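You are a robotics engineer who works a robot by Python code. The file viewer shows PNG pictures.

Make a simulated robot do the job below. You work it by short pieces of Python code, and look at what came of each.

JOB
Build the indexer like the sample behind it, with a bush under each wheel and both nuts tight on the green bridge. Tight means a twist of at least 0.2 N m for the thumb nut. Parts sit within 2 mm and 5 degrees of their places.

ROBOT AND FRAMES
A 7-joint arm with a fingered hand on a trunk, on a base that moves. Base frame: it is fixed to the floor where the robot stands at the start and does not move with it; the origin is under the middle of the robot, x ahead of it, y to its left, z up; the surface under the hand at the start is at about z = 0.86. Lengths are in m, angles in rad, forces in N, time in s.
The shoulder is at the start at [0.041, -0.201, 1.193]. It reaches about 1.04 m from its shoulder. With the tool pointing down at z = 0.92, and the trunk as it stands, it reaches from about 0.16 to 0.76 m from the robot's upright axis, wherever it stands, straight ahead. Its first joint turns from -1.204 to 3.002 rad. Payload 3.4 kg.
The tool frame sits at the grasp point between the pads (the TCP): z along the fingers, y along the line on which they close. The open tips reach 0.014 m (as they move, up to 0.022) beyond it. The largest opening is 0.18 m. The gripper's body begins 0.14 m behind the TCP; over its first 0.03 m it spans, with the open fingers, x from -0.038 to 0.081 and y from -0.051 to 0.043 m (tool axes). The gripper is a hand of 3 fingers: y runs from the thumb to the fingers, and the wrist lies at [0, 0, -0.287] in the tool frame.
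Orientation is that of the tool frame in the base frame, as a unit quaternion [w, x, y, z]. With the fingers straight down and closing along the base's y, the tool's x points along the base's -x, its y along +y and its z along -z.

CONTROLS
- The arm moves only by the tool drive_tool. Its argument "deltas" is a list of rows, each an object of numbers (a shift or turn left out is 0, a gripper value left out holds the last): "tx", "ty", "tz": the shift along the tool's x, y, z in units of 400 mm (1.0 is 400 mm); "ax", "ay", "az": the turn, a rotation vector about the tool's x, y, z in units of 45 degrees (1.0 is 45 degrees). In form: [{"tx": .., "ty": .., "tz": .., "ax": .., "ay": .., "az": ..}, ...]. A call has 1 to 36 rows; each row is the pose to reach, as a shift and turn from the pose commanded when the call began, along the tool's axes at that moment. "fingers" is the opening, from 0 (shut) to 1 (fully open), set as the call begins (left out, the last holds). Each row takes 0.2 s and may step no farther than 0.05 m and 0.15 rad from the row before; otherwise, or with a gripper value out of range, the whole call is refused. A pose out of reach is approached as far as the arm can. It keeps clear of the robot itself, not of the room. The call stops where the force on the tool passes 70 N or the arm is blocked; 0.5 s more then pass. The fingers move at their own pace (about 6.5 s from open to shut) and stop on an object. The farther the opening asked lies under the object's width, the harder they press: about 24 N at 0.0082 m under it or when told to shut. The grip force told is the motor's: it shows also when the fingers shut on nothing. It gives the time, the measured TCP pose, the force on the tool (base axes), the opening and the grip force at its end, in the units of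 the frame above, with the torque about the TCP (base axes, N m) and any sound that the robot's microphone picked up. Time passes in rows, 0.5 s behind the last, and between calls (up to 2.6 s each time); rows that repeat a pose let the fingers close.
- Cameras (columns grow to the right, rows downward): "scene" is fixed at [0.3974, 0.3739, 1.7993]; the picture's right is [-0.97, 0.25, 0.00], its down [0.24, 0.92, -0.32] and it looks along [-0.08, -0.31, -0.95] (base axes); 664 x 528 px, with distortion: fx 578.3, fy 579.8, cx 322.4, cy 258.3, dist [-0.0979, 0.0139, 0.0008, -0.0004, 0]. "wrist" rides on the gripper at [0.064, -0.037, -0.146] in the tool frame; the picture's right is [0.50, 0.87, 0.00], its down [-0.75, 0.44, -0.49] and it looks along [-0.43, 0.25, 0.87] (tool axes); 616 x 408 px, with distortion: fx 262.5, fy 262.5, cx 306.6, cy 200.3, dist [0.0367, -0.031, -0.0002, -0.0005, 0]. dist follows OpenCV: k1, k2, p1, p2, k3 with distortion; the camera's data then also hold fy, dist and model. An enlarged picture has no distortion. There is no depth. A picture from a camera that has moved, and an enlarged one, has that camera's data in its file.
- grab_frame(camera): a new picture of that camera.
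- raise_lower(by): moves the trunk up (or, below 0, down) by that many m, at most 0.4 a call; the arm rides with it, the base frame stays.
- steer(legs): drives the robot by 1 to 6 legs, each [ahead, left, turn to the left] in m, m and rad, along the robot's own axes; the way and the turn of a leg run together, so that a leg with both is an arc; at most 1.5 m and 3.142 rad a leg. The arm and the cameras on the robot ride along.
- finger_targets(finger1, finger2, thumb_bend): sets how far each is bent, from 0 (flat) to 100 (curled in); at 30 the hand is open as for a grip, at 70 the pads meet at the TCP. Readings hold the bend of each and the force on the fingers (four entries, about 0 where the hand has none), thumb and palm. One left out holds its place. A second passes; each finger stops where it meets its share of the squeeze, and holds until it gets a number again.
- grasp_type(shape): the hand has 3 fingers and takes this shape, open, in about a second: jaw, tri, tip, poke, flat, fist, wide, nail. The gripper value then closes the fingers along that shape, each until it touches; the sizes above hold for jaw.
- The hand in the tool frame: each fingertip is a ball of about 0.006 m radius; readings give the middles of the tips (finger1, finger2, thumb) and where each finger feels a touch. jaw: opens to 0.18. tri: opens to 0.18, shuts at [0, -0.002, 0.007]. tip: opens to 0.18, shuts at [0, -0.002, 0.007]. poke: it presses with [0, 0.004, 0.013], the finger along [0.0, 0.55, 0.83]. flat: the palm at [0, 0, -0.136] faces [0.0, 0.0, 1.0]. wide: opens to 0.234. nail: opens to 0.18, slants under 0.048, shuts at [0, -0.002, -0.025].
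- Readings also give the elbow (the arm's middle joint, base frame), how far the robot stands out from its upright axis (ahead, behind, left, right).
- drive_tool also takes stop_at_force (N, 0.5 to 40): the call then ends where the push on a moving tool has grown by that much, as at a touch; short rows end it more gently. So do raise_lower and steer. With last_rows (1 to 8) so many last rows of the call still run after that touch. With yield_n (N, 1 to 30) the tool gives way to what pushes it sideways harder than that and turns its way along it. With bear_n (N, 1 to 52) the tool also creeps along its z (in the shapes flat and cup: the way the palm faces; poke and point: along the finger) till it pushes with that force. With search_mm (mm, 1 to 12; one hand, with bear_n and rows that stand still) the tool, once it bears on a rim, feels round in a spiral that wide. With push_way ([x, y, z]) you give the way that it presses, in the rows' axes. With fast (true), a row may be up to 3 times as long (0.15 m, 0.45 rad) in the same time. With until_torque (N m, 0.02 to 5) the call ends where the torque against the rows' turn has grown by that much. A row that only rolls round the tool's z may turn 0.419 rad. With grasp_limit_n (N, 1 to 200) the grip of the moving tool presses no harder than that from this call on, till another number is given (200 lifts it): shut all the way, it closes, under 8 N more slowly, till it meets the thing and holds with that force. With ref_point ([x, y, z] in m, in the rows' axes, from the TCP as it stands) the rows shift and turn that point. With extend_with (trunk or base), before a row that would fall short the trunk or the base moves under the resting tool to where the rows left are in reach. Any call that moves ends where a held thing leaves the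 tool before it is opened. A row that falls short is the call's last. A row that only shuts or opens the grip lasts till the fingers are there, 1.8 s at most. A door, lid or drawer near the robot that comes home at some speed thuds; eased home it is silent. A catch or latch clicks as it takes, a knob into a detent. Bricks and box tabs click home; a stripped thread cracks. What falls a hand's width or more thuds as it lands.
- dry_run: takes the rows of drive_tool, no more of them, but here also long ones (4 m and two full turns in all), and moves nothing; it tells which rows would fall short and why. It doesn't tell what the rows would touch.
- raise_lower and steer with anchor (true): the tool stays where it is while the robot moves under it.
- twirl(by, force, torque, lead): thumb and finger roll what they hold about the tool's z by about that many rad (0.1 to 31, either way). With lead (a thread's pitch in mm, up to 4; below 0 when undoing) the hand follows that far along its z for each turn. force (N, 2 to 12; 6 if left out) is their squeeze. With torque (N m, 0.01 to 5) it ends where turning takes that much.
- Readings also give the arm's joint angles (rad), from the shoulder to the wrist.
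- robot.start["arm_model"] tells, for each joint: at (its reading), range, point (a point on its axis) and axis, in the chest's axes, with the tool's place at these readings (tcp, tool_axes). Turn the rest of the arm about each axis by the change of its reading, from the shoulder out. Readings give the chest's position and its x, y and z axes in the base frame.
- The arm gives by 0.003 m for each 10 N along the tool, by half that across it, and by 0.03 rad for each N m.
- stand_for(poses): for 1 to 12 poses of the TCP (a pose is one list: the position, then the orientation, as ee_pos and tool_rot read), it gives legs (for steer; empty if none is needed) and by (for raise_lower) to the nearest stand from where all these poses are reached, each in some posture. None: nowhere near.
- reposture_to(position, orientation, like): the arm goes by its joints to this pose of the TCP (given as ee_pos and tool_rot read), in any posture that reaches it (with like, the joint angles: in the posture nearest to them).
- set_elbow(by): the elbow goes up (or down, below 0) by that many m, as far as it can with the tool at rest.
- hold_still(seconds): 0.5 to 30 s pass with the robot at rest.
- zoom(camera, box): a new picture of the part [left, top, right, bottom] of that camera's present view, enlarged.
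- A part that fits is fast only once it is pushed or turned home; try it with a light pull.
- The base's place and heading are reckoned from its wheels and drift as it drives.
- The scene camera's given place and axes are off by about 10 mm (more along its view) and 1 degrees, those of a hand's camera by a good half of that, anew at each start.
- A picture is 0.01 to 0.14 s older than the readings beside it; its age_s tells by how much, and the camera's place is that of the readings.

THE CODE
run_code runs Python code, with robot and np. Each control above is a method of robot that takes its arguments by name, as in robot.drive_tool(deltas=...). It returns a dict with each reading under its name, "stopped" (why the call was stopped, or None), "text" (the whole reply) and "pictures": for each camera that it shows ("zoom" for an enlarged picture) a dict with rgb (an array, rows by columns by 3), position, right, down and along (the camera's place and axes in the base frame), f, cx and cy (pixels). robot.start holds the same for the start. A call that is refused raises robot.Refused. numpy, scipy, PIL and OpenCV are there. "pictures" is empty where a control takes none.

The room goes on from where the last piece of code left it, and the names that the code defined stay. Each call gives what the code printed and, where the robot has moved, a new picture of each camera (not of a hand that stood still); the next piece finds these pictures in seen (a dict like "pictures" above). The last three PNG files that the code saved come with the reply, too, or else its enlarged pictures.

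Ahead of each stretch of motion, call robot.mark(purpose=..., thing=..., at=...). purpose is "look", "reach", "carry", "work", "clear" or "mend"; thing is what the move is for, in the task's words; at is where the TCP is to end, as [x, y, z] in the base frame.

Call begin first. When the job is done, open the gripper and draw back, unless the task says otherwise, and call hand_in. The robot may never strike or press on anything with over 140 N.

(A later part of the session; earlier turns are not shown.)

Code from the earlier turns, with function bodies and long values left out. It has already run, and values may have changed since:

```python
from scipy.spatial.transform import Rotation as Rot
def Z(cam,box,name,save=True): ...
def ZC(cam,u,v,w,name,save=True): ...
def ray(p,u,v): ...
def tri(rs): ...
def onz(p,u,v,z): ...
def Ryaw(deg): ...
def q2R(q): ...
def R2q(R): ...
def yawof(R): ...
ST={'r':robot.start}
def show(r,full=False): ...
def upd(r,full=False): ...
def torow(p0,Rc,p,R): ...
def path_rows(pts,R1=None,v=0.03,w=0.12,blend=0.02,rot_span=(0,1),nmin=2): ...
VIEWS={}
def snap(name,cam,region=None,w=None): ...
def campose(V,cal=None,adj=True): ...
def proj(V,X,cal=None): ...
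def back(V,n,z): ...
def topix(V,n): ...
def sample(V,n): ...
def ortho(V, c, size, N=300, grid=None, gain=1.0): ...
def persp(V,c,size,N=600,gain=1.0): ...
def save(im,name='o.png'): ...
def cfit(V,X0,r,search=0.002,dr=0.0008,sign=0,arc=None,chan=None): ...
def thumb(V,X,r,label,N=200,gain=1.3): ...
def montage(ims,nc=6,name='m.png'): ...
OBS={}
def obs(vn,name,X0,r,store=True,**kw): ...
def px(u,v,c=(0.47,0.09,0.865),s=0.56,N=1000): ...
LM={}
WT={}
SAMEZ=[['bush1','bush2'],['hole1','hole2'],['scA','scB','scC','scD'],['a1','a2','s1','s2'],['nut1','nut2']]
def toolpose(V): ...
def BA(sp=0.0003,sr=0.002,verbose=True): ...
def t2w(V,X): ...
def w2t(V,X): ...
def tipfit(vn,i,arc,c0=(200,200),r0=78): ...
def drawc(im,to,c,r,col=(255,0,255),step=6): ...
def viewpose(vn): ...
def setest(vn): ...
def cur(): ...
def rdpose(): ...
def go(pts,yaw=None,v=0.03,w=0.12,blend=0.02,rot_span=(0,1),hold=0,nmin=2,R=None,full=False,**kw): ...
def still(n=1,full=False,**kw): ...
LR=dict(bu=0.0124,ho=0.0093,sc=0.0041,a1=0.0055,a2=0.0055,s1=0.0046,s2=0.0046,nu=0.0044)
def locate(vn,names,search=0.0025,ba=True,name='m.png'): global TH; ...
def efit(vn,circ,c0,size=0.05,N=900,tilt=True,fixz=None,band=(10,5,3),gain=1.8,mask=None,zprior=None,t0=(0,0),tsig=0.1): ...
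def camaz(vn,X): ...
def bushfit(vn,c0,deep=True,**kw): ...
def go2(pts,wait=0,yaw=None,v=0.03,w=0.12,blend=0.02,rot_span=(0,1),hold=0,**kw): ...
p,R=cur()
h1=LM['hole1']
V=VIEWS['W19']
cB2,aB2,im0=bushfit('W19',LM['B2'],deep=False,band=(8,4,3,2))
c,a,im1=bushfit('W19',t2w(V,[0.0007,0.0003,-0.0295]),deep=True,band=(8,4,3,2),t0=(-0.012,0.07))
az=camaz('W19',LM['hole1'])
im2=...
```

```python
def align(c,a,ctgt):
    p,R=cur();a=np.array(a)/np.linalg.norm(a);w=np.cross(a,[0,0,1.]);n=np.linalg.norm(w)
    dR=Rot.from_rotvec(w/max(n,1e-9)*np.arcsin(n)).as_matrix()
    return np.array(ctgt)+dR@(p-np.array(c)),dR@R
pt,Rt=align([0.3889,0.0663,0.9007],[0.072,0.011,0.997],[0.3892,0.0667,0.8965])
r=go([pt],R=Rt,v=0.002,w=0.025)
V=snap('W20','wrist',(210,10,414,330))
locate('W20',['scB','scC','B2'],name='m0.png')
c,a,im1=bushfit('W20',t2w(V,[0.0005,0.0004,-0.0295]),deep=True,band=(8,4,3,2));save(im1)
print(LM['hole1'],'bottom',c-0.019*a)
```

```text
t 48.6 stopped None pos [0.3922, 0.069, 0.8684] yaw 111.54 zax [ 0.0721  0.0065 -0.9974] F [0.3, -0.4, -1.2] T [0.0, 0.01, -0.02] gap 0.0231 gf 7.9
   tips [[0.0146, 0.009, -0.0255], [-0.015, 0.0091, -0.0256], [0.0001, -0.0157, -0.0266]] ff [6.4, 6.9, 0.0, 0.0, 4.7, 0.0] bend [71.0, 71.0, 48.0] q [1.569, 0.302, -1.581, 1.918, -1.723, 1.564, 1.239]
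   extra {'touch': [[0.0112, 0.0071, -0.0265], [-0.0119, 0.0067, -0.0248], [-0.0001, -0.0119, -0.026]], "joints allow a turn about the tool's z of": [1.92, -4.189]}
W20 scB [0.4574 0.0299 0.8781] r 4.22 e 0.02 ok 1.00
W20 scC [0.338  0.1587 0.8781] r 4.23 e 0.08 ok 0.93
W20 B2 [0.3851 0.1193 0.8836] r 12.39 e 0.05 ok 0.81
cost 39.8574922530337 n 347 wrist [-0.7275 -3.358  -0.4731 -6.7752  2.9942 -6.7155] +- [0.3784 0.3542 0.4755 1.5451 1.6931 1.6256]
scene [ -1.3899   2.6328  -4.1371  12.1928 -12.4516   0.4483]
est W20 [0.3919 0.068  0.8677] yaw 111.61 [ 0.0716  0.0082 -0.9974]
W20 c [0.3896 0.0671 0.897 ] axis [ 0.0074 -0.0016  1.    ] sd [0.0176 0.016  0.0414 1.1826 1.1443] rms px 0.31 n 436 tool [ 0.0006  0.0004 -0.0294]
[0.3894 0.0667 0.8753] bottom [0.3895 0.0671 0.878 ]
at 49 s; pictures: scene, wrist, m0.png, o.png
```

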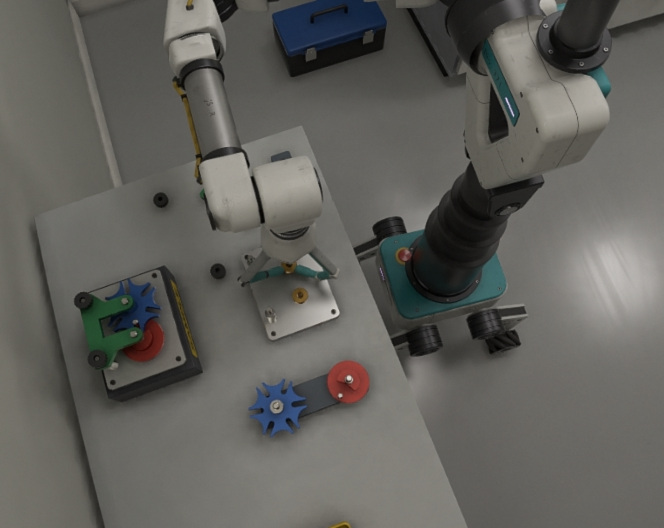

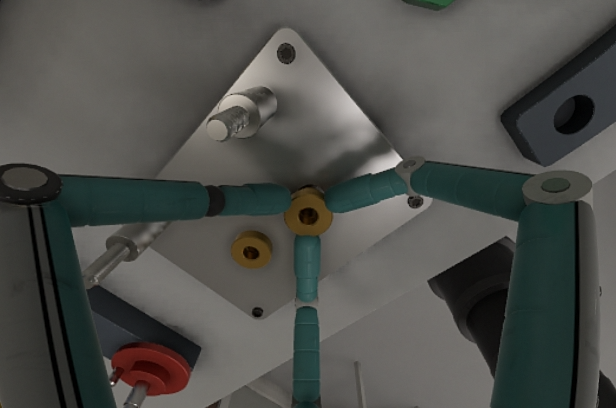

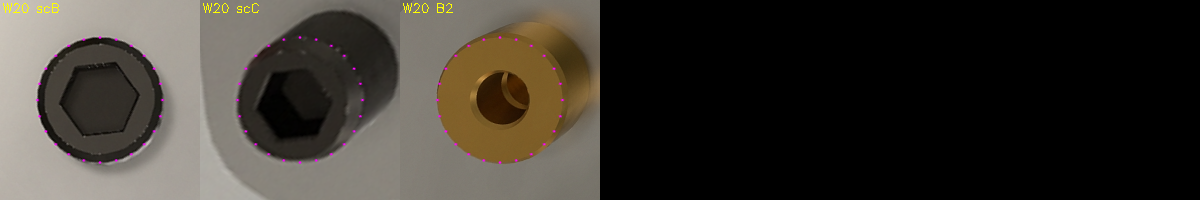

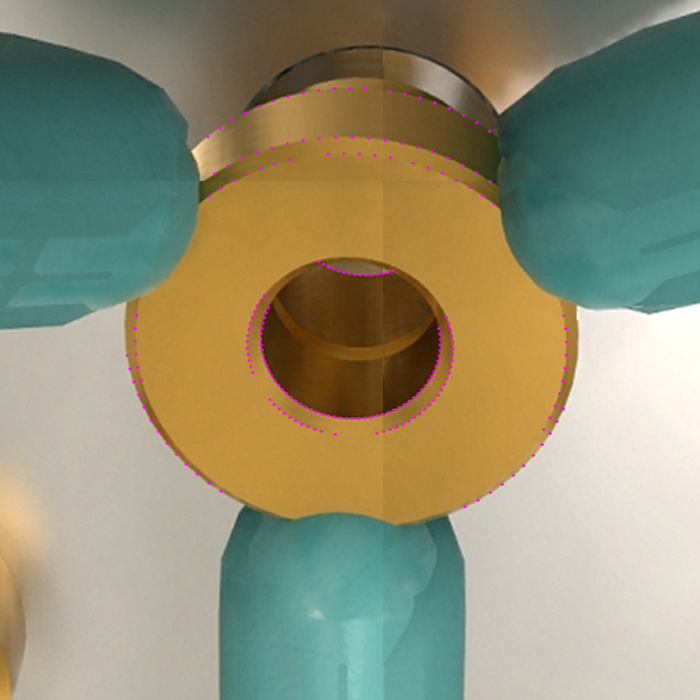

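```python
p,R=cur();d=np.array([0.0,-0.0005,0])
r=go([p+d+[0,0,-0.001],p+d+[0,0,-0.0105]],v=0.0018,blend=0.0005,hold=1,stop_at_force=4)
V=snap('W21','wrist',(210,10,414,330))
locate('W21',['scB','scC','B2'],name='m0.png')
c,a,im1=bushfit('W21',t2w(V,[0.0005,0.0004,-0.0295]),deep=False,band=(16,8,4,3,2));save(im1)
print(LM['hole1'],LM['B2'])
```

```text
t 50.7 stopped None pos [0.3918, 0.0663, 0.8575] yaw 111.60 zax [ 0.0726  0.0038 -0.9974] F [-0.7, 0.1, 0.8] T [-0.01, 0.02, 0.0] gap 0.0236 gf 8.2
   tips [[0.0143, 0.0095, -0.0259], [-0.0159, 0.0101, -0.0253], [0.0001, -0.0157, -0.0266]] ff [6.0, 7.3, 0.0, 0.0, 5.1, 0.1] bend [71.0, 71.0, 48.0] q [1.555, 0.305, -1.592, 1.916, -1.74, 1.553, 1.237]
   extra {'touch': [[0.0105, 0.0067, -0.0254], [-0.0115, 0.0069, -0.025], [0.0, -0.0116, -0.0255]], "joints allow a turn about the tool's z of": [1.92, -4.189]}
W21 scB [0.4566 0.0293 0.8781] r 4.23 e 0.02 ok 1.00
W21 scC [0.3371 0.1588 0.8781] r 4.26 e 0.09 ok 0.93
W21 B2 [0.3843 0.1192 0.8836] r 12.41 e 0.06 ok 0.84
cost 41.4856398496228 n 359 wrist [-0.7173 -3.3051 -0.441  -6.5785  2.8631 -6.5636] +- [0.3775 0.3535 0.4763 1.5397 1.6754 1.6187]
scene [ -1.4837   2.6163  -4.0385  12.1681 -12.4403   0.829 ]
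est W21 [0.3922 0.0669 0.858 ] yaw 111.55 [ 0.0707  0.006  -0.9975]
W21 c [0.39   0.0665 0.8875] axis [0.0154 0.0071 0.9999] sd [0.0209 0.0191 0.0493 1.6351 1.54  ] rms px 0.23 n 422 tool [ 0.0002  0.0002 -0.0296]
[0.3894 0.0667 0.8753] [0.3841 0.1187 0.8836]
at 51 s; pictures: scene, wrist, m0.png, o.png
```

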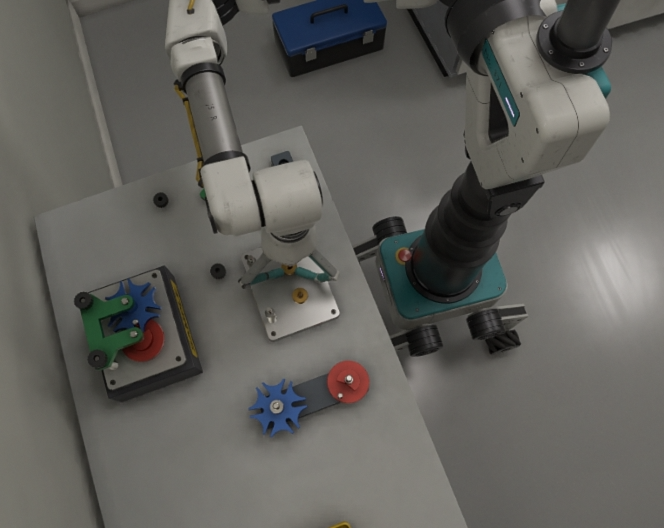

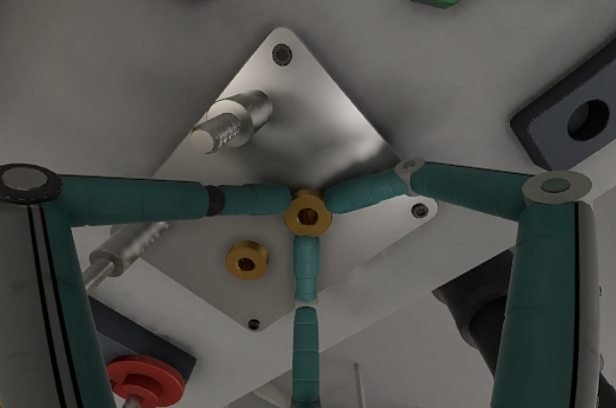

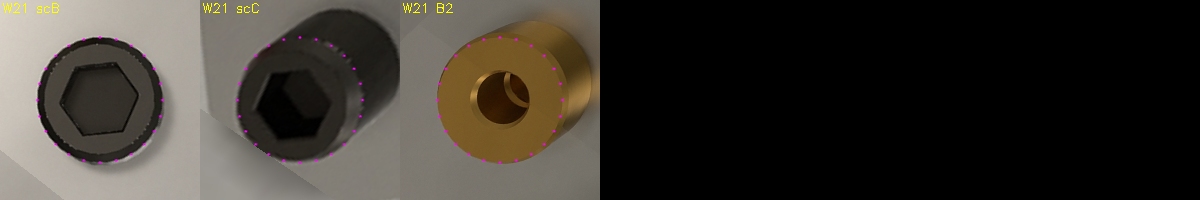

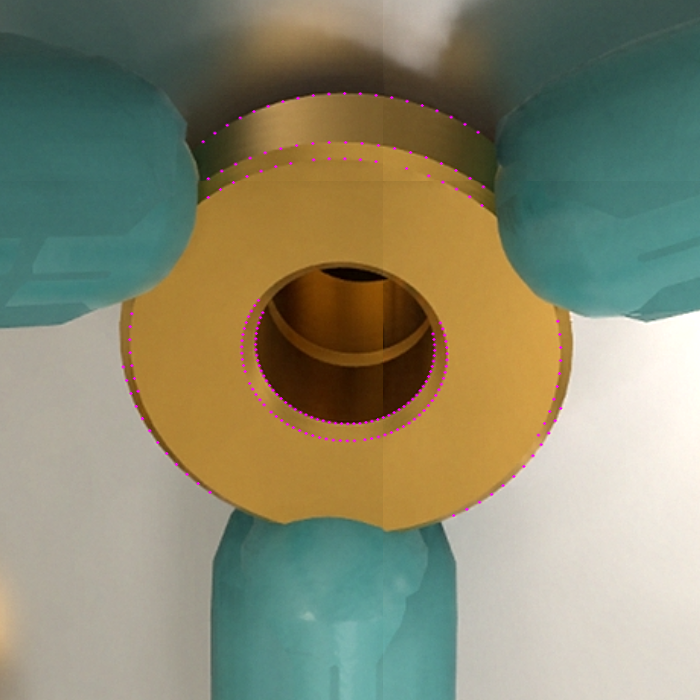

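```python
p,R=cur()
robot.mark(purpose='clear',thing='bush',at=list(p))
r=still(1,fingers=0.19)
V=snap('W22','wrist',(210,10,414,330))
locate('W22',['scB','scC','B2'],name='m0.png')
c,a,im1=bushfit('W22',LM['hole1']+[0,0,0.009],deep=False,band=(24,16,8,4,3,2));
c2,a2,im2=bushfit('W22',LM['B2'],deep=False,band=(8,4,3,2));montage([im1,im2],2,'o.png')
```

```text
t 52.0 stopped None pos [0.3921, 0.0658, 0.857] yaw 111.60 zax [ 0.0726  0.0038 -0.9974] F [-1.0, -0.2, 0.4] T [-0.02, -0.01, -0.01] gap 0.0338 gf 0.0
   tips [[0.0194, 0.011, -0.0253], [-0.0193, 0.0109, -0.0247], [-0.0006, -0.0232, -0.0246]] ff [0.0, 0.1, 0.1, 0.1, 0.0, 0.0] bend [68.0, 68.0, 48.0] q [1.555, 0.305, -1.593, 1.915, -1.74, 1.552, 1.236]
   extra {'mean force': [-0.2, 0.39, -0.26], "joints allow a turn about the tool's z of": [1.92, -4.189]}
W22 scB [0.4571 0.0288 0.8782] r 4.19 e 0.03 ok 1.00
W22 scC [0.3389 0.1563 0.8781] r 4.19 e 0.08 ok 0.69
W22 B2 [0.3855 0.1174 0.8836] r 12.24 e 0.05 ok 0.86
cost 44.03861179699368 n 371 wrist [-0.6761 -3.2789 -0.4318 -6.4954  2.4366 -6.2163] +- [0.3777 0.353  0.4776 1.536  1.6663 1.6233]
scene [ -1.6112   2.6157  -3.9893  12.1174 -12.4449   1.3931]
est W22 [0.3928 0.0667 0.857 ] yaw 111.58 [ 0.0705  0.006  -0.9975]
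W22 c [0.39   0.0664 0.8839] axis [-0.0044  0.0031  1.    ] sd [0.0187 0.0168 0.0453 1.3368 1.3515] rms px 0.31 n 502 tool [-0.0002  0.0008 -0.027 ]
W22 c [0.3844 0.1185 0.8838] axis [-0.005   0.0015  1.    ] sd [0.0238 0.0402 0.0506 0.9712 0.9603] rms px 0.27 n 497 tool [-0.0507 -0.0131 -0.027 ]
at 52 s; pictures: scene, wrist, m0.png, o.png
```

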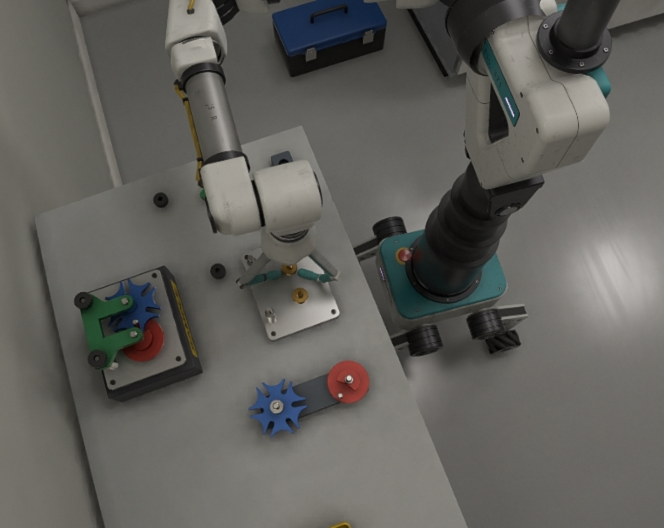

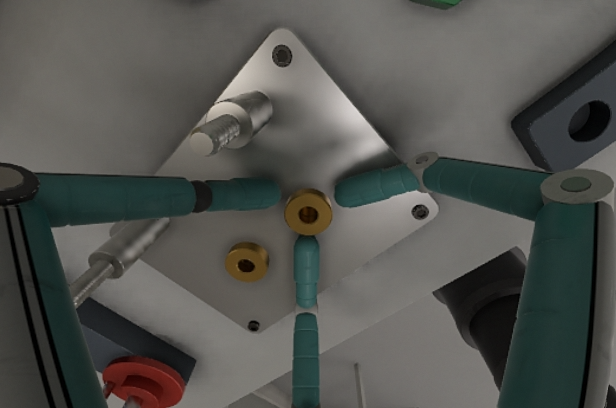

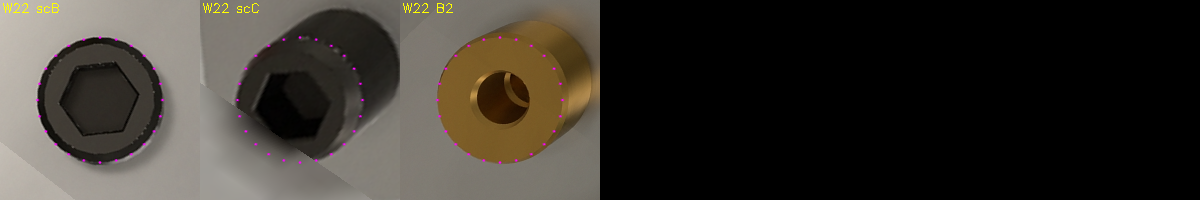

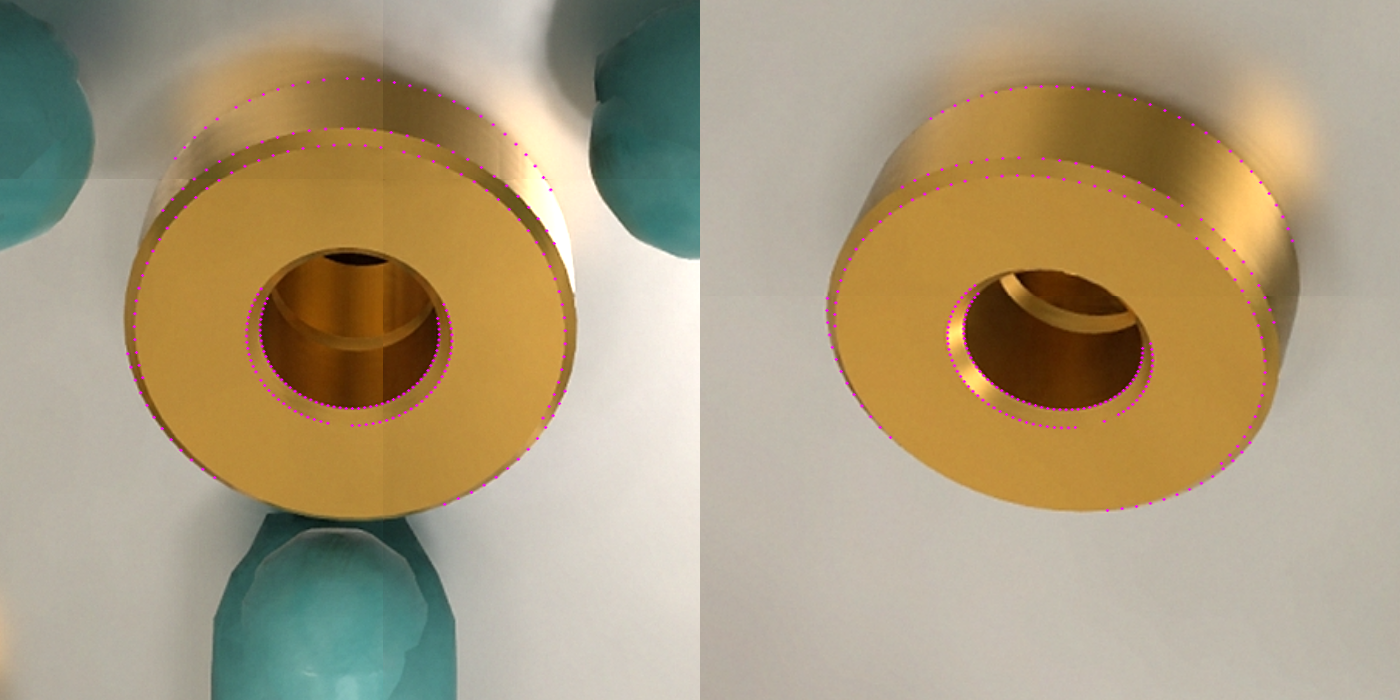

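```python
OBS.pop(('W22','scC'))
ims=[];FR={}
for vn in ['S0','W1','W6']:
    im,to,fr=persp(vn,[0.343,0.27,0.92],0.11,660,1.5);ims.append(im);FR[vn]=fr
montage(ims,3,'m0.png')
ims=[];FB={}
for vn in ['S0','W0','W1']:
    im,to,fr=persp(vn,[0.46,0.282,0.92],0.12,660,1.5);ims.append(im);FB[vn]=fr
montage(ims,3,'m1.png')
```

```text
at 52 s; pictures: m0.png, m1.png
```

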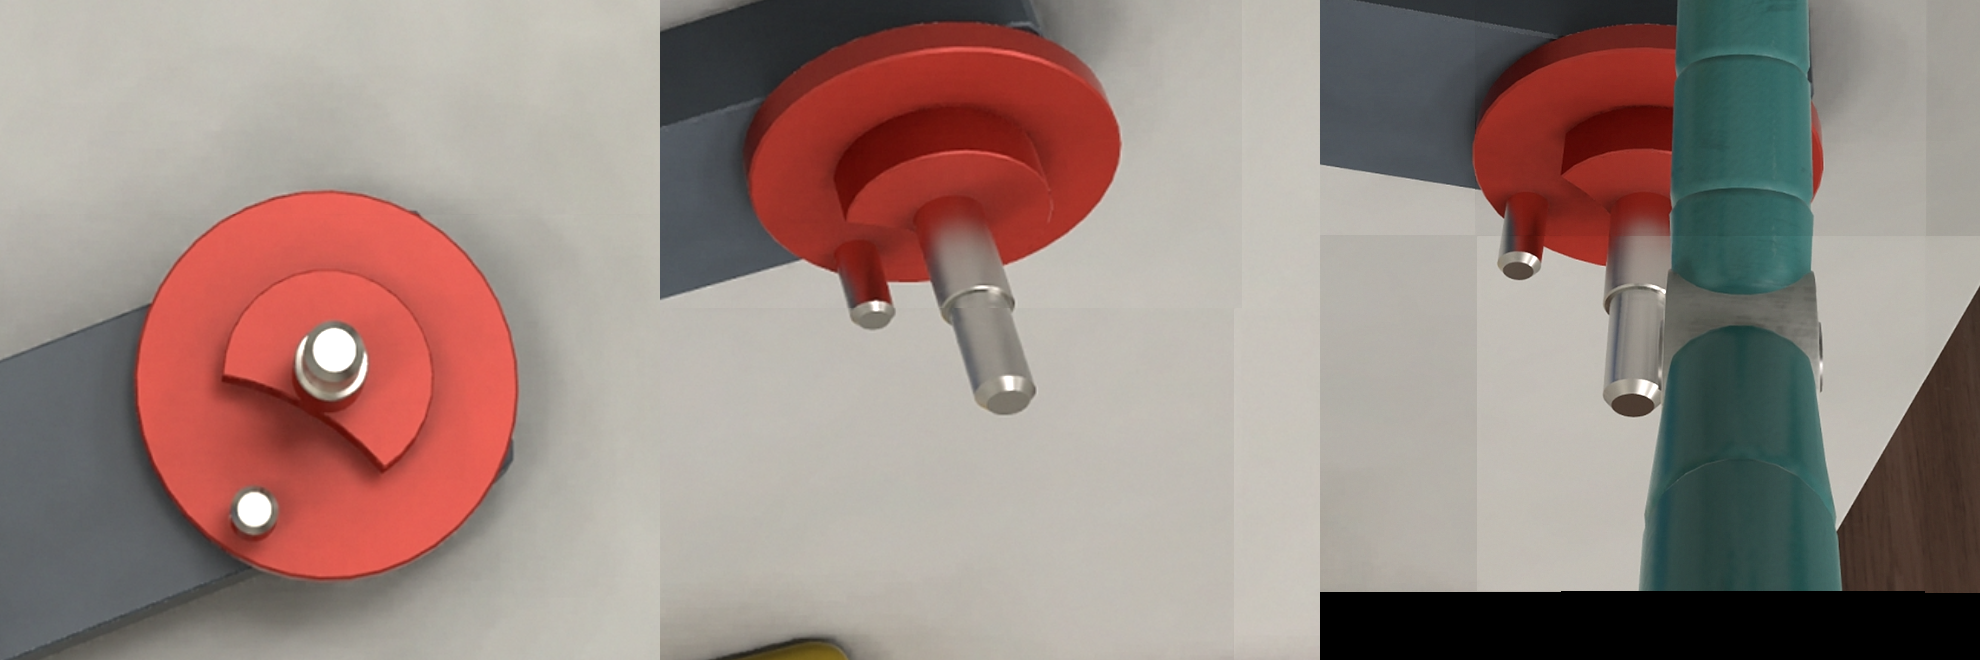

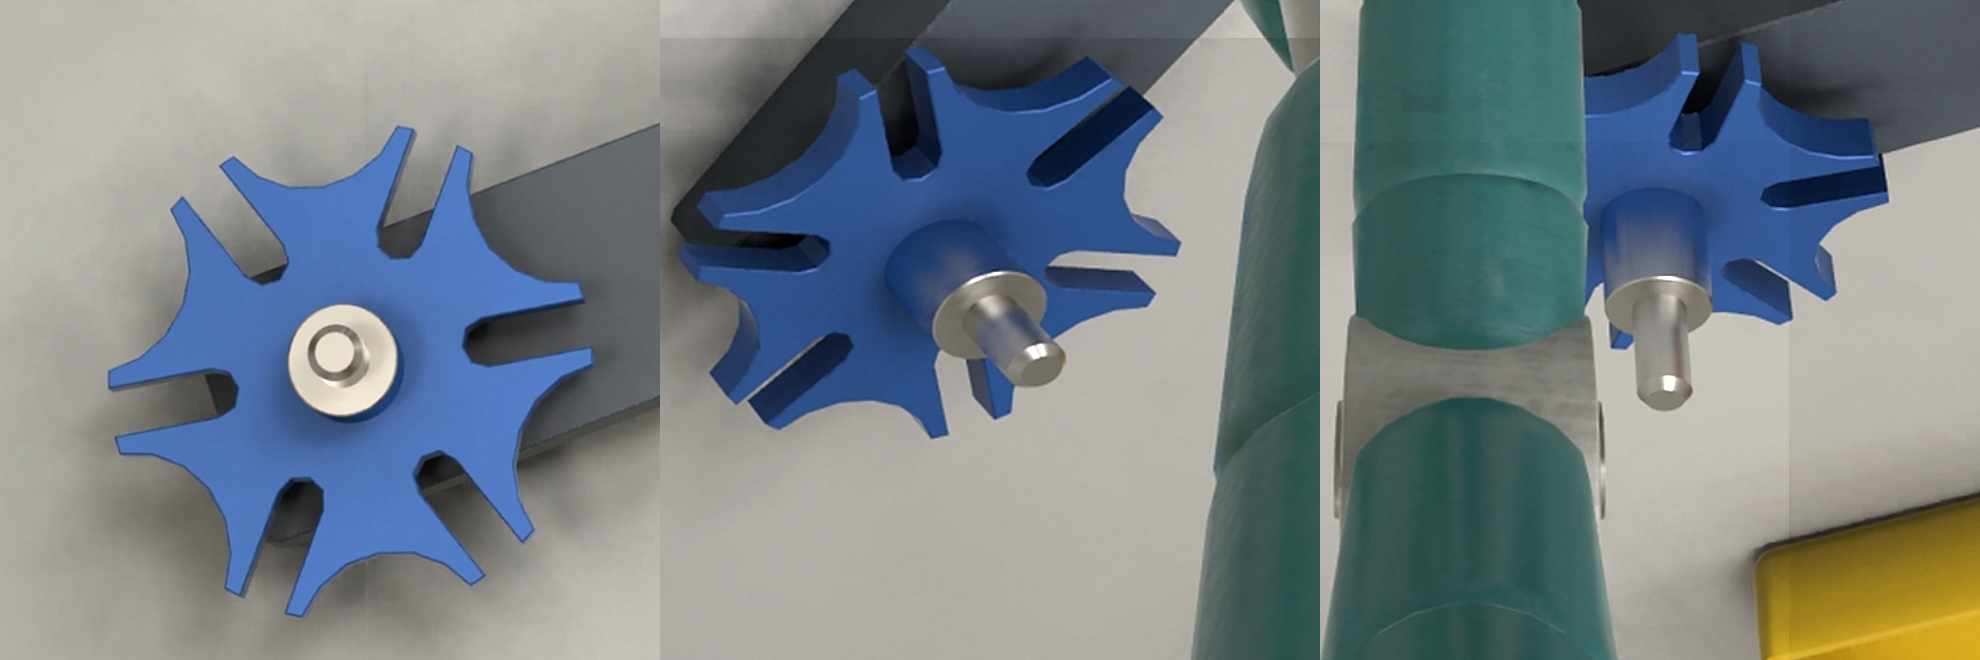

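```python
def nray(vn,n):
    o,R=campose(VIEWS[vn]);d=R@np.r_[n,1];return o,d/np.linalg.norm(d)
def T3(name,l,store=False):
    X,r=tri([nray(v,n) for v,n in l]);print(name,X,[round(np.linalg.norm(a)*1e3,2) for a in r])
    if store:
        LM[name]=X
        for v,n in l: OBS[(v,name)]=n;WT[(v,name)]=0.0003
    return X
f=FR
T3('Rtop',[('S0',f['S0'](334,350)),('W1',f['W1'](1007-660,402)),('W6',f['W6'](1633-1320,405))],True)
T3('Rpin',[('S0',f['S0'](254,509)),('W1',f['W1'](874-660,320)),('W6',f['W6'](1518-1320,270))],True)
T3('Rshoulder',[('S0',f['S0'](331,364)),('W1',f['W1'](978-660,305))])
T3('Rlock',[('S0',f['S0'](223,375)),('W1',f['W1'](846-660,221)),('W6',f['W6'](1561-1320,173))])
T3('Rdisc',[('S0',f['S0'](326,384)),('W1',f['W1'](936-660,172))])
f=FB
T3('Btop',[('S0',f['S0'](333,352)),('W0',f['W0'](1040-660,369)),('W1',f['W1'](1665-1320,399))],True)
T3('Bhub',[('S0',f['S0'](343,360)),('W0',f['W0'](990-660,315)),('W1',f['W1'](1658-1320,307))])
T3('Btip',[('S0',f['S0'](414,129)),('W0',f['W0'](1110-660,78))])
T3('Btip',[('S0',f['S0'](233,157)),('W0',f['W0'](928-660,68))])
f1=[];FS={}
for vn in ['S0','W6','W19']:
    im,to,fr=persp(vn,[0.449,0.053,0.92],0.08,500,1.3);f1.append(im);FS[vn,1]=fr
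for vn in ['S0','W7','W19']:
    im,to,fr=persp(vn,[0.439,0.143,0.92],0.08,500,1.3);f1.append(im);FS[vn,2]=fr
montage(f1,3)
```

```text
Rtop [0.3438 0.2746 0.9297] [np.float64(0.03), np.float64(0.14), np.float64(0.15)]
Rpin [0.3619 0.2934 0.9006] [np.float64(0.0), np.float64(0.07), np.float64(0.07)]
Rshoulder [0.3437 0.2747 0.9128] [np.float64(0.1), np.float64(0.1)]
Rlock [0.3611 0.27   0.8961] [np.float64(0.07), np.float64(0.14), np.float64(0.16)]
Rdisc [0.3438 0.2749 0.8876] [np.float64(0.16), np.float64(0.16)]
Btop [0.4594 0.287  0.9294] [np.float64(0.17), np.float64(0.33), np.float64(0.3)]
Bhub [0.4594 0.2871 0.9132] [np.float64(0.12), np.float64(0.17), np.float64(0.21)]
Btip [0.4242 0.2523 0.925 ] [np.float64(12.56), np.float64(12.56)]
Btip [0.4506 0.2465 0.9021] [np.float64(21.25), np.float64(21.25)]
at 52 s; pictures: m.png
```

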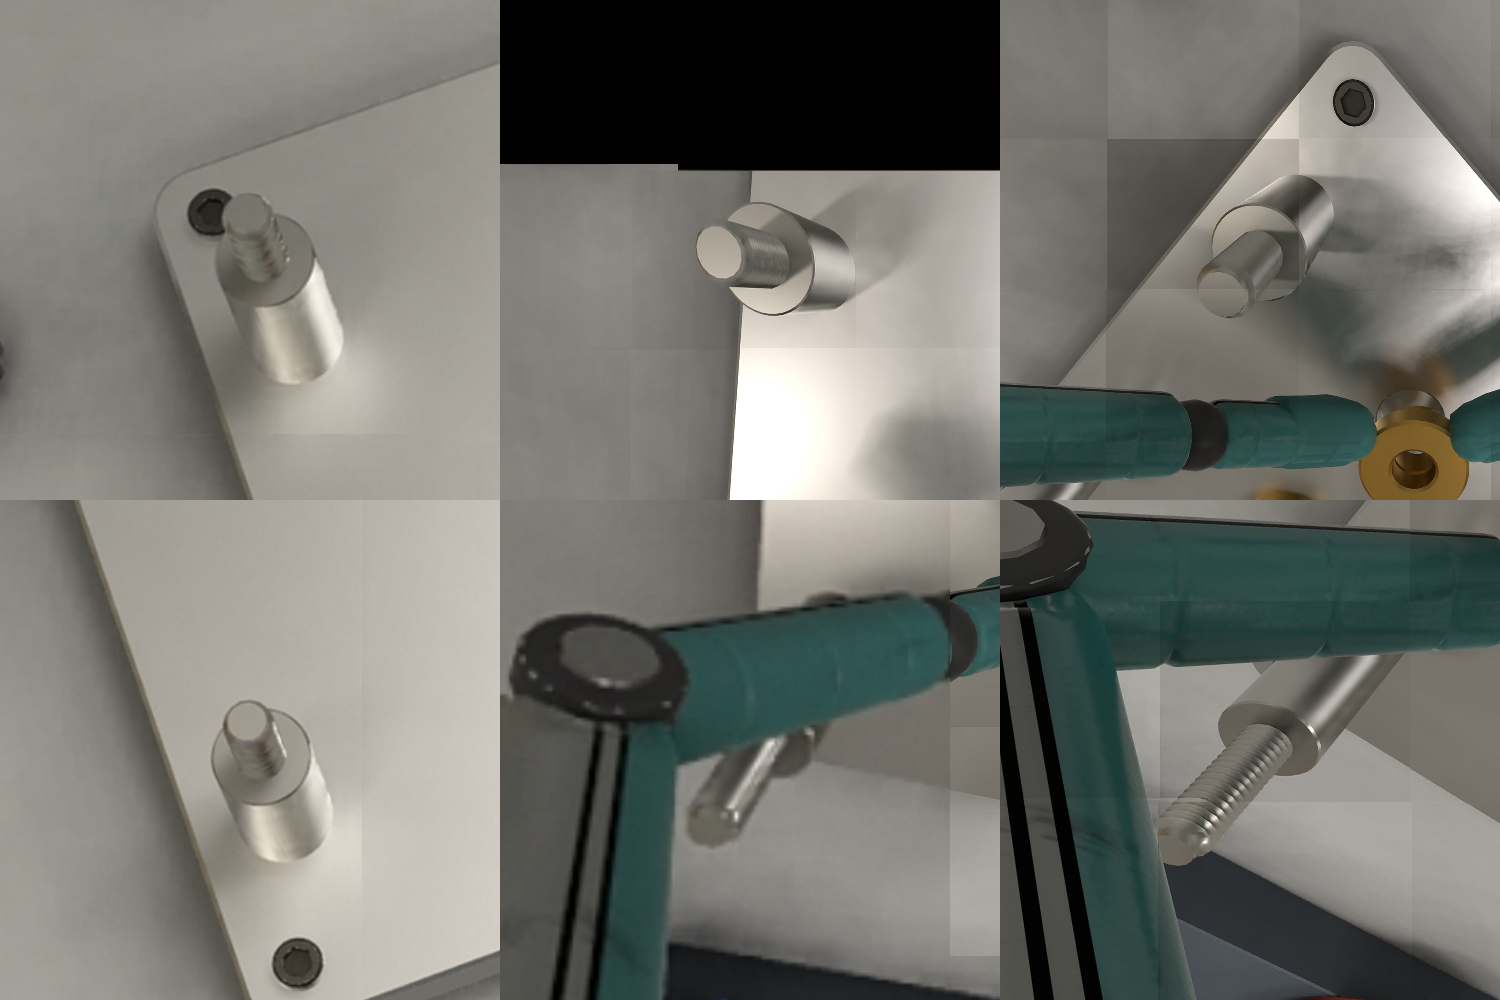

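```python
f=FS
T3('st1',[('S0',f['S0',1](247,214)),('W6',f['W6',1](220,251)),('W19',f['W19',1](221,293))],True)
T3('st2',[('S0',f['S0',2](248,221)),('W7',f['W7',2](211,326)),('W19',f['W19',2](179,347))],True)
T3('po1',[('S0',f['S0',1](266,258)),('W6',f['W6',1](266,258)),('W19',f['W19',1](259,252))],True)
T3('po2',[('S0',f['S0',2](262,256)),('W19',f['W19',2](268,239))],True)
SAMEZ+=[['st1','st2'],['po1','po2'],['B1','B2']]
LM['B1']=np.array([0.3898,0.0666,0.8836]);OBS[('W22','B1')]=proj(VIEWS['W22'],c)
BA(0.0006,0.002,False);setest('W22')
p,R=cur();rt=LM['Rtop']
robot.mark(purpose='reach',thing='red wheel',at=[rt[0],rt[1],0.880])
rows=path_rows([[p[0],p[1],0.935],[rt[0],rt[1],0.945],[rt[0],rt[1],0.8815]],Ryaw(182),0.022,0.13,0.03,(0.14,0.85));print(len(rows),robot.dry_run(deltas=rows)['text'])
r=go([[p[0],p[1],0.935],[rt[0],rt[1],0.945],[rt[0],rt[1],0.8815]],yaw=182,v=0.022,w=0.13,blend=0.03,rot_span=(0.14,0.85))
V=snap('W23','wrist')
save(persp('W23',rt-[0,0,0.03],0.1,800,1.3)[0])
```

```text
st1 [0.4474 0.0538 0.9383] [np.float64(0.26), np.float64(0.2), np.float64(0.19)]
st2 [0.4374 0.1432 0.9384] [np.float64(0.12), np.float64(0.34), np.float64(0.33)]
po1 [0.4474 0.0535 0.9157] [np.float64(0.4), np.float64(0.09), np.float64(0.32)]
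po2 [0.4377 0.1435 0.9161] [np.float64(0.25), np.float64(0.25)]
cost 48.68304019242563 n 441 wrist [-0.7376 -3.2027 -0.3916 -6.1363  2.6767 -6.0196] +- [0.3596 0.3448 0.478  1.4847 1.5949 1.6142]
scene [ -2.6105   2.0642  -4.3073  11.558  -11.4279   1.1592]
est W22 [0.3928 0.0667 0.8569] yaw 111.58 [ 0.0707  0.0057 -0.9975]
22 every row is in reach
fingertips at the last pose, as now bent (base frame): [[0.363, 0.264, 0.907], [0.323, 0.263, 0.907], [0.342, 0.298, 0.907]]
t 56.8 stopped None pos [0.3441, 0.2755, 0.8813] yaw -177.94 zax [ 0.004  -0.0019 -1.    ] F [0.4, 0.3, 0.1] T [0.01, -0.01, 0.0] gap 0.0336 gf 0.0
   tips [[0.0194, 0.011, -0.0253], [-0.0193, 0.0109, -0.0247], [-0.0006, -0.0232, -0.0246]] ff [0.0, 0.0, 0.0, 0.0, 0.0, 0.0] bend [68.0, 68.0, 48.0] q [1.602, -0.253, -1.588, 1.412, -1.616, 1.56, 0.059]
   extra {"joints allow a turn about the tool's z of": [2.967, -2.967]}
at 57 s; pictures: scene, wrist, o.png
```

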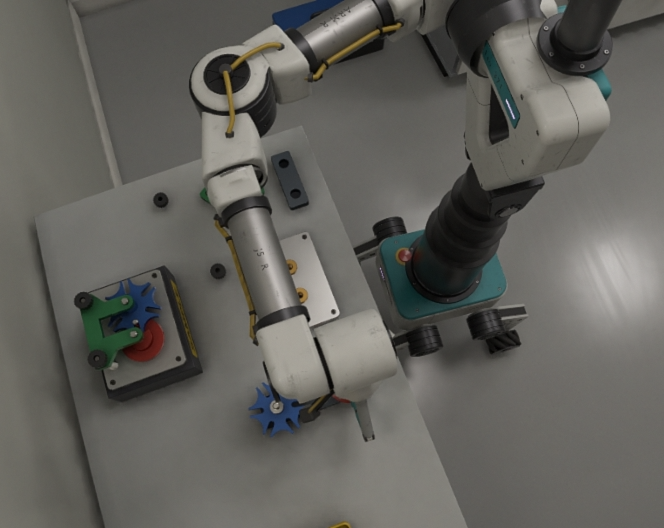

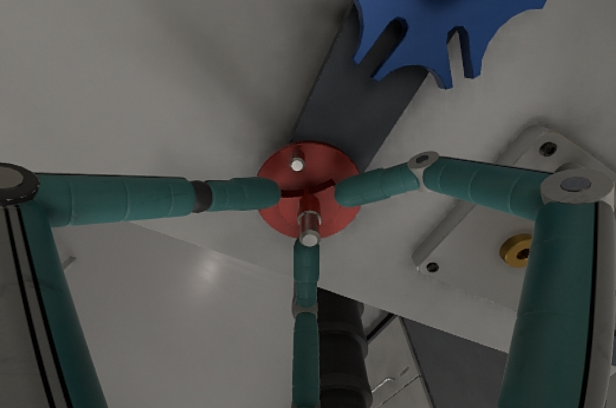

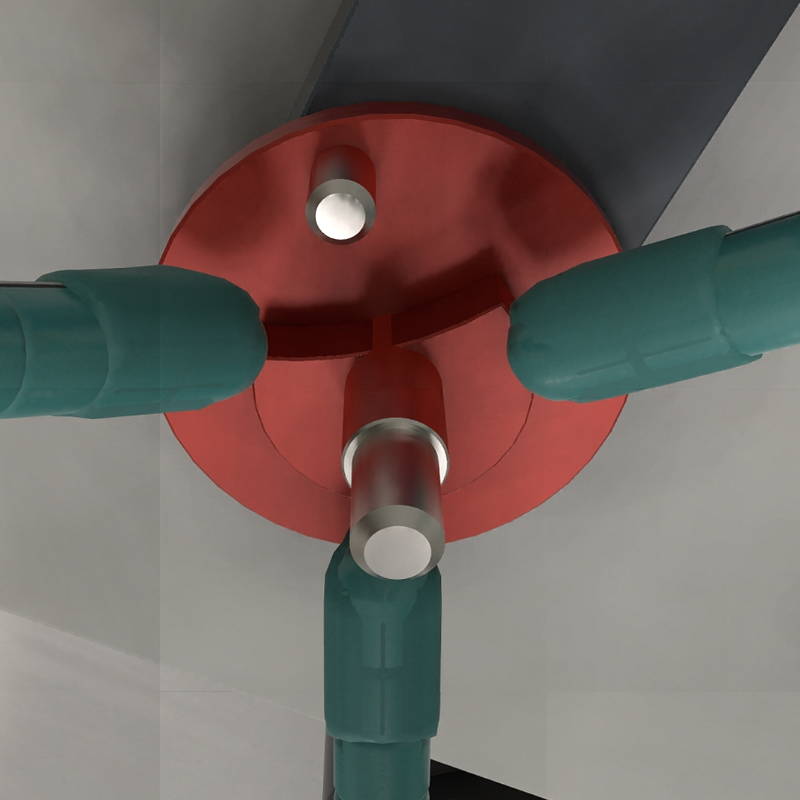

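```python
TH=[]
_,r1=obs('W23','Rtop',LM['Rtop'],0.0033,search=0.002,dr=0.0004);_,r2=obs('W23','Rpin',LM['Rpin'],0.0029,search=0.002,dr=0.0004)
WT[('W23','Rtop')]=WT[('W23','Rpin')]=0.0001
th0=TH
locate('W23',['scC','scD'],name='m0.png')
rt=LM['Rtop'];print(rt,LM['Rpin'],w2t(VIEWS['W23'],rt-[0,0,0.023]))
az=camaz('W23',rt)
TH=th0
X,rr=obs('W23','disc',[rt[0],rt[1],0.8876],0.032,False,search=0.0008,dr=0.0006)
X,rr=obs('W23','lock',[rt[0],rt[1],0.8961],0.017,False,search=0.0008,dr=0.0006,arc=[(az+90,az+150),(az+210,az+270)])
X,rr=obs('W23','sh',[rt[0],rt[1],0.9128],0.006,False,search=0.0005,dr=0.0003,arc=[(az-100,az+100)])
X,rr=obs('W23','ch',rt-[0,0,0.0015],0.0048,False,search=0.0005,dr=0.0003)
montage(TH,6,'m1.png')
im,to,fr=persp('W23',rt-[0,0,0.03],0.07,900,1.5)
for r_,z in[(0.032,0.8876),(0.032,0.8836),(0.017,0.8961),(0.006,0.9128),(r1,rt[2])]: drawc(im,to,[rt[0],rt[1],z],r_,(0,255,255))
save(im)
```

```text
W23 Rtop [0.3432 0.275  0.9295] r 3.48 e 0.02 ok 1.00
W23 Rpin [0.3612 0.2938 0.9004] r 2.83 e 0.03 ok 0.98
W23 scC [0.3367 0.1588 0.8781] r 4.23 e 0.08 ok 0.88
W23 scD [0.44   0.1702 0.8781] r 4.19 e 0.06 ok 0.98
cost 49.71791620228367 n 455 wrist [-0.8199 -3.1874 -0.3918 -6.0951  3.5619 -6.5701] +- [0.3416 0.3145 0.4629 1.2863 1.4442 1.4094]
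scene [ -2.4682   2.3355  -4.6681  11.8301 -11.3455   0.1129]
est W23 [0.3434 0.2759 0.8816] yaw -178.00 [ 0.0026 -0.0031 -1.    ]
[0.3434 0.2746 0.9295] [0.3615 0.2935 0.9003] [ 0.      0.0014 -0.0249]
W23 disc [0.3435 0.2747 0.8876] r 32.65 e 0.09 ok 0.84
W23 lock [0.3433 0.2746 0.8961] r 17.73 e 0.05 ok 0.95
W23 sh [0.3436 0.2747 0.9128] r 5.99 e 0.09 ok 0.90
W23 ch [0.3435 0.2747 0.928 ] r 5.01 e 0.06 ok 0.82
at 57 s; pictures: m0.png, m1.png, o.png
```

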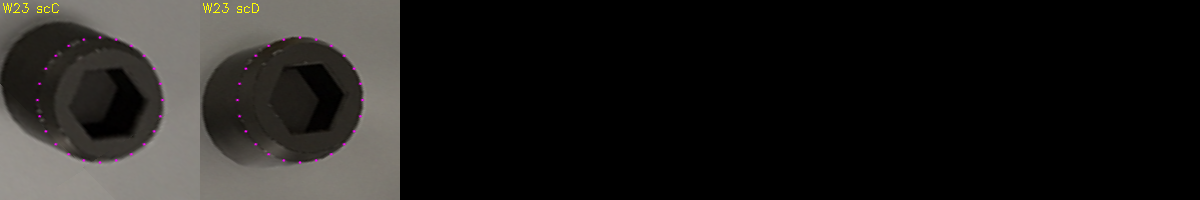

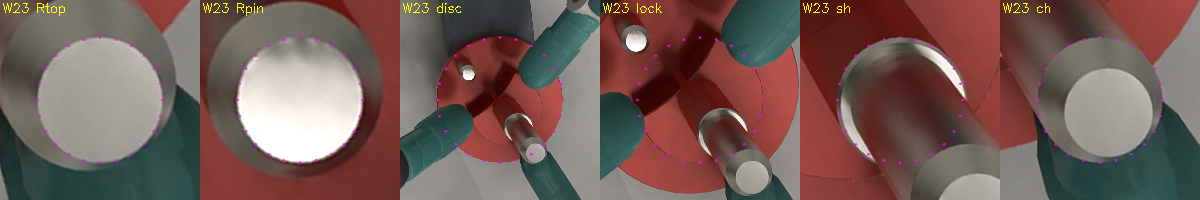

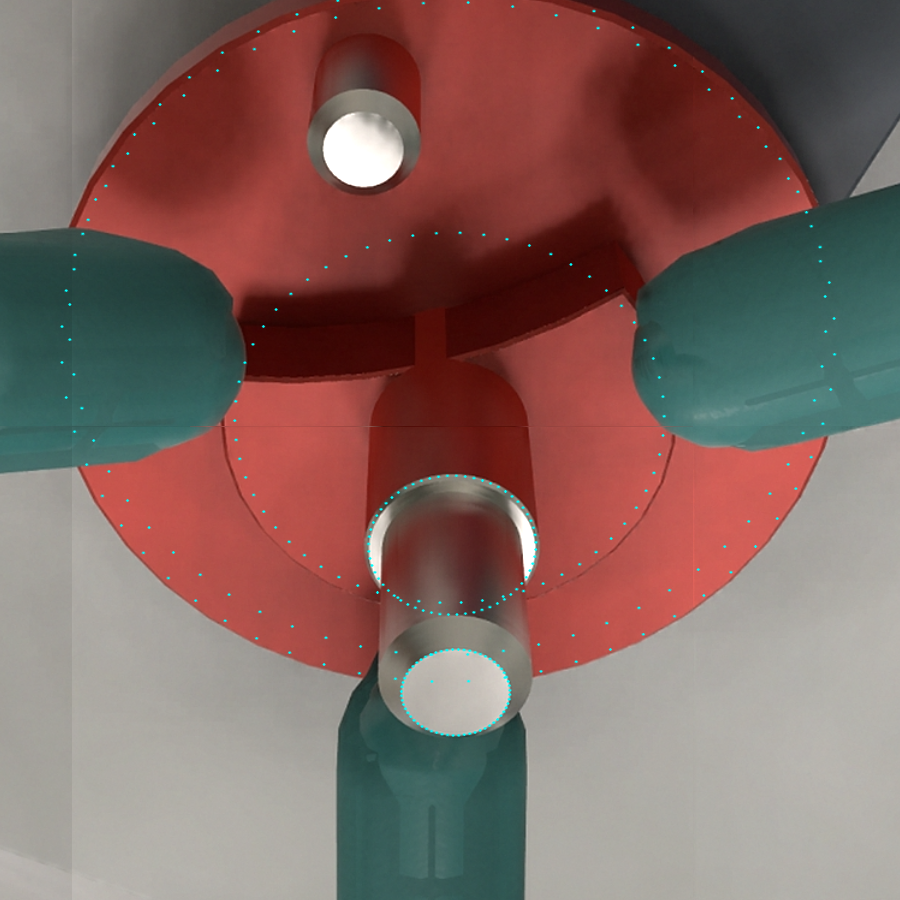

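```python
def redfit(vn,c0,t0=(0,0),band=(10,6,4,2.5),**kw):
    az=camaz(vn,c0)   # c0: shaft top
    X,_,_,_=cfit(vn,c0,0.00348,search=0.003,dr=0.0001)
    circ=[(0.00348,0,[(0,360)]),(0.005,-0.0015,[(az+70,az+290)]),(0.006,-0.0167,[(az-90,az+90)]),(0.033,-0.0422,[(az+95,az+265)]),(0.033,-0.0457,[(az-55,az+55)])]
    c=np.array(X)-[0,0,0.033]
    circ=[(r,dz+0.033,a) for r,dz,a in circ]
    c,a,im=efit(vn,circ,c,size=0.085,N=1000,gain=1.5,band=band,t0=t0,**kw)
    return c+0.033*a,a,im
c,a,im0=redfit('W23',LM['Rtop']);print(c)
p,R=cur()
r=go([p+R@np.array([0,0.0011,0.0012])],nmin=1,hold=5,fingers=0.0,grasp_limit_n=12)
V=snap('W24','wrist',(205,130,409,266))
c,a,im1=redfit('W24',LM['Rtop'],band=(20,10,6,4,2.5));print(c);montage([im0,im1],2)
```

```text
W23 c [0.3427 0.2741 0.8952] axis [ 0.0004 -0.0008  1.    ] sd [0.0283 0.0218 0.0483 0.3966 0.3951] rms px 1.08 n 345 tool [-0.0008  0.0018 -0.0136]
[0.3427 0.2741 0.9282]
t 58.4 stopped None pos [0.3432, 0.2746, 0.8798] yaw -177.94 zax [ 0.006  -0.0019 -1.    ] F [-1.0, 0.2, 0.3] T [-0.01, -0.02, 0.0] gap 0.009 gf 12.6
   tips [[0.0095, 0.0049, -0.0243], [-0.0089, 0.0049, -0.0248], [-0.0004, -0.0094, -0.0253]] ff [9.9, 9.6, 0.0, 0.0, 8.6, 0.1] bend [73.0, 73.0, 48.0] q [1.599, -0.25, -1.592, 1.415, -1.618, 1.559, 0.061]
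   extra {'mean force': [-0.05, -0.1, 0.3], 'touch': [[0.0058, 0.0032, -0.0232], [-0.0061, 0.0023, -0.0227], [-0.0004, -0.0062, -0.0264]], "joints allow a turn about the tool's z of": [2.967, -2.967]}
W24 c [0.3425 0.2739 0.8948] axis [-0.002  -0.0025  1.    ] sd [0.0259 0.0215 0.0465 0.4131 0.4373] rms px 0.79 n 238 tool [-0.0004  0.001  -0.0152]
[0.3425 0.2739 0.9278]
at 58 s; pictures: scene, wrist, m.png
```

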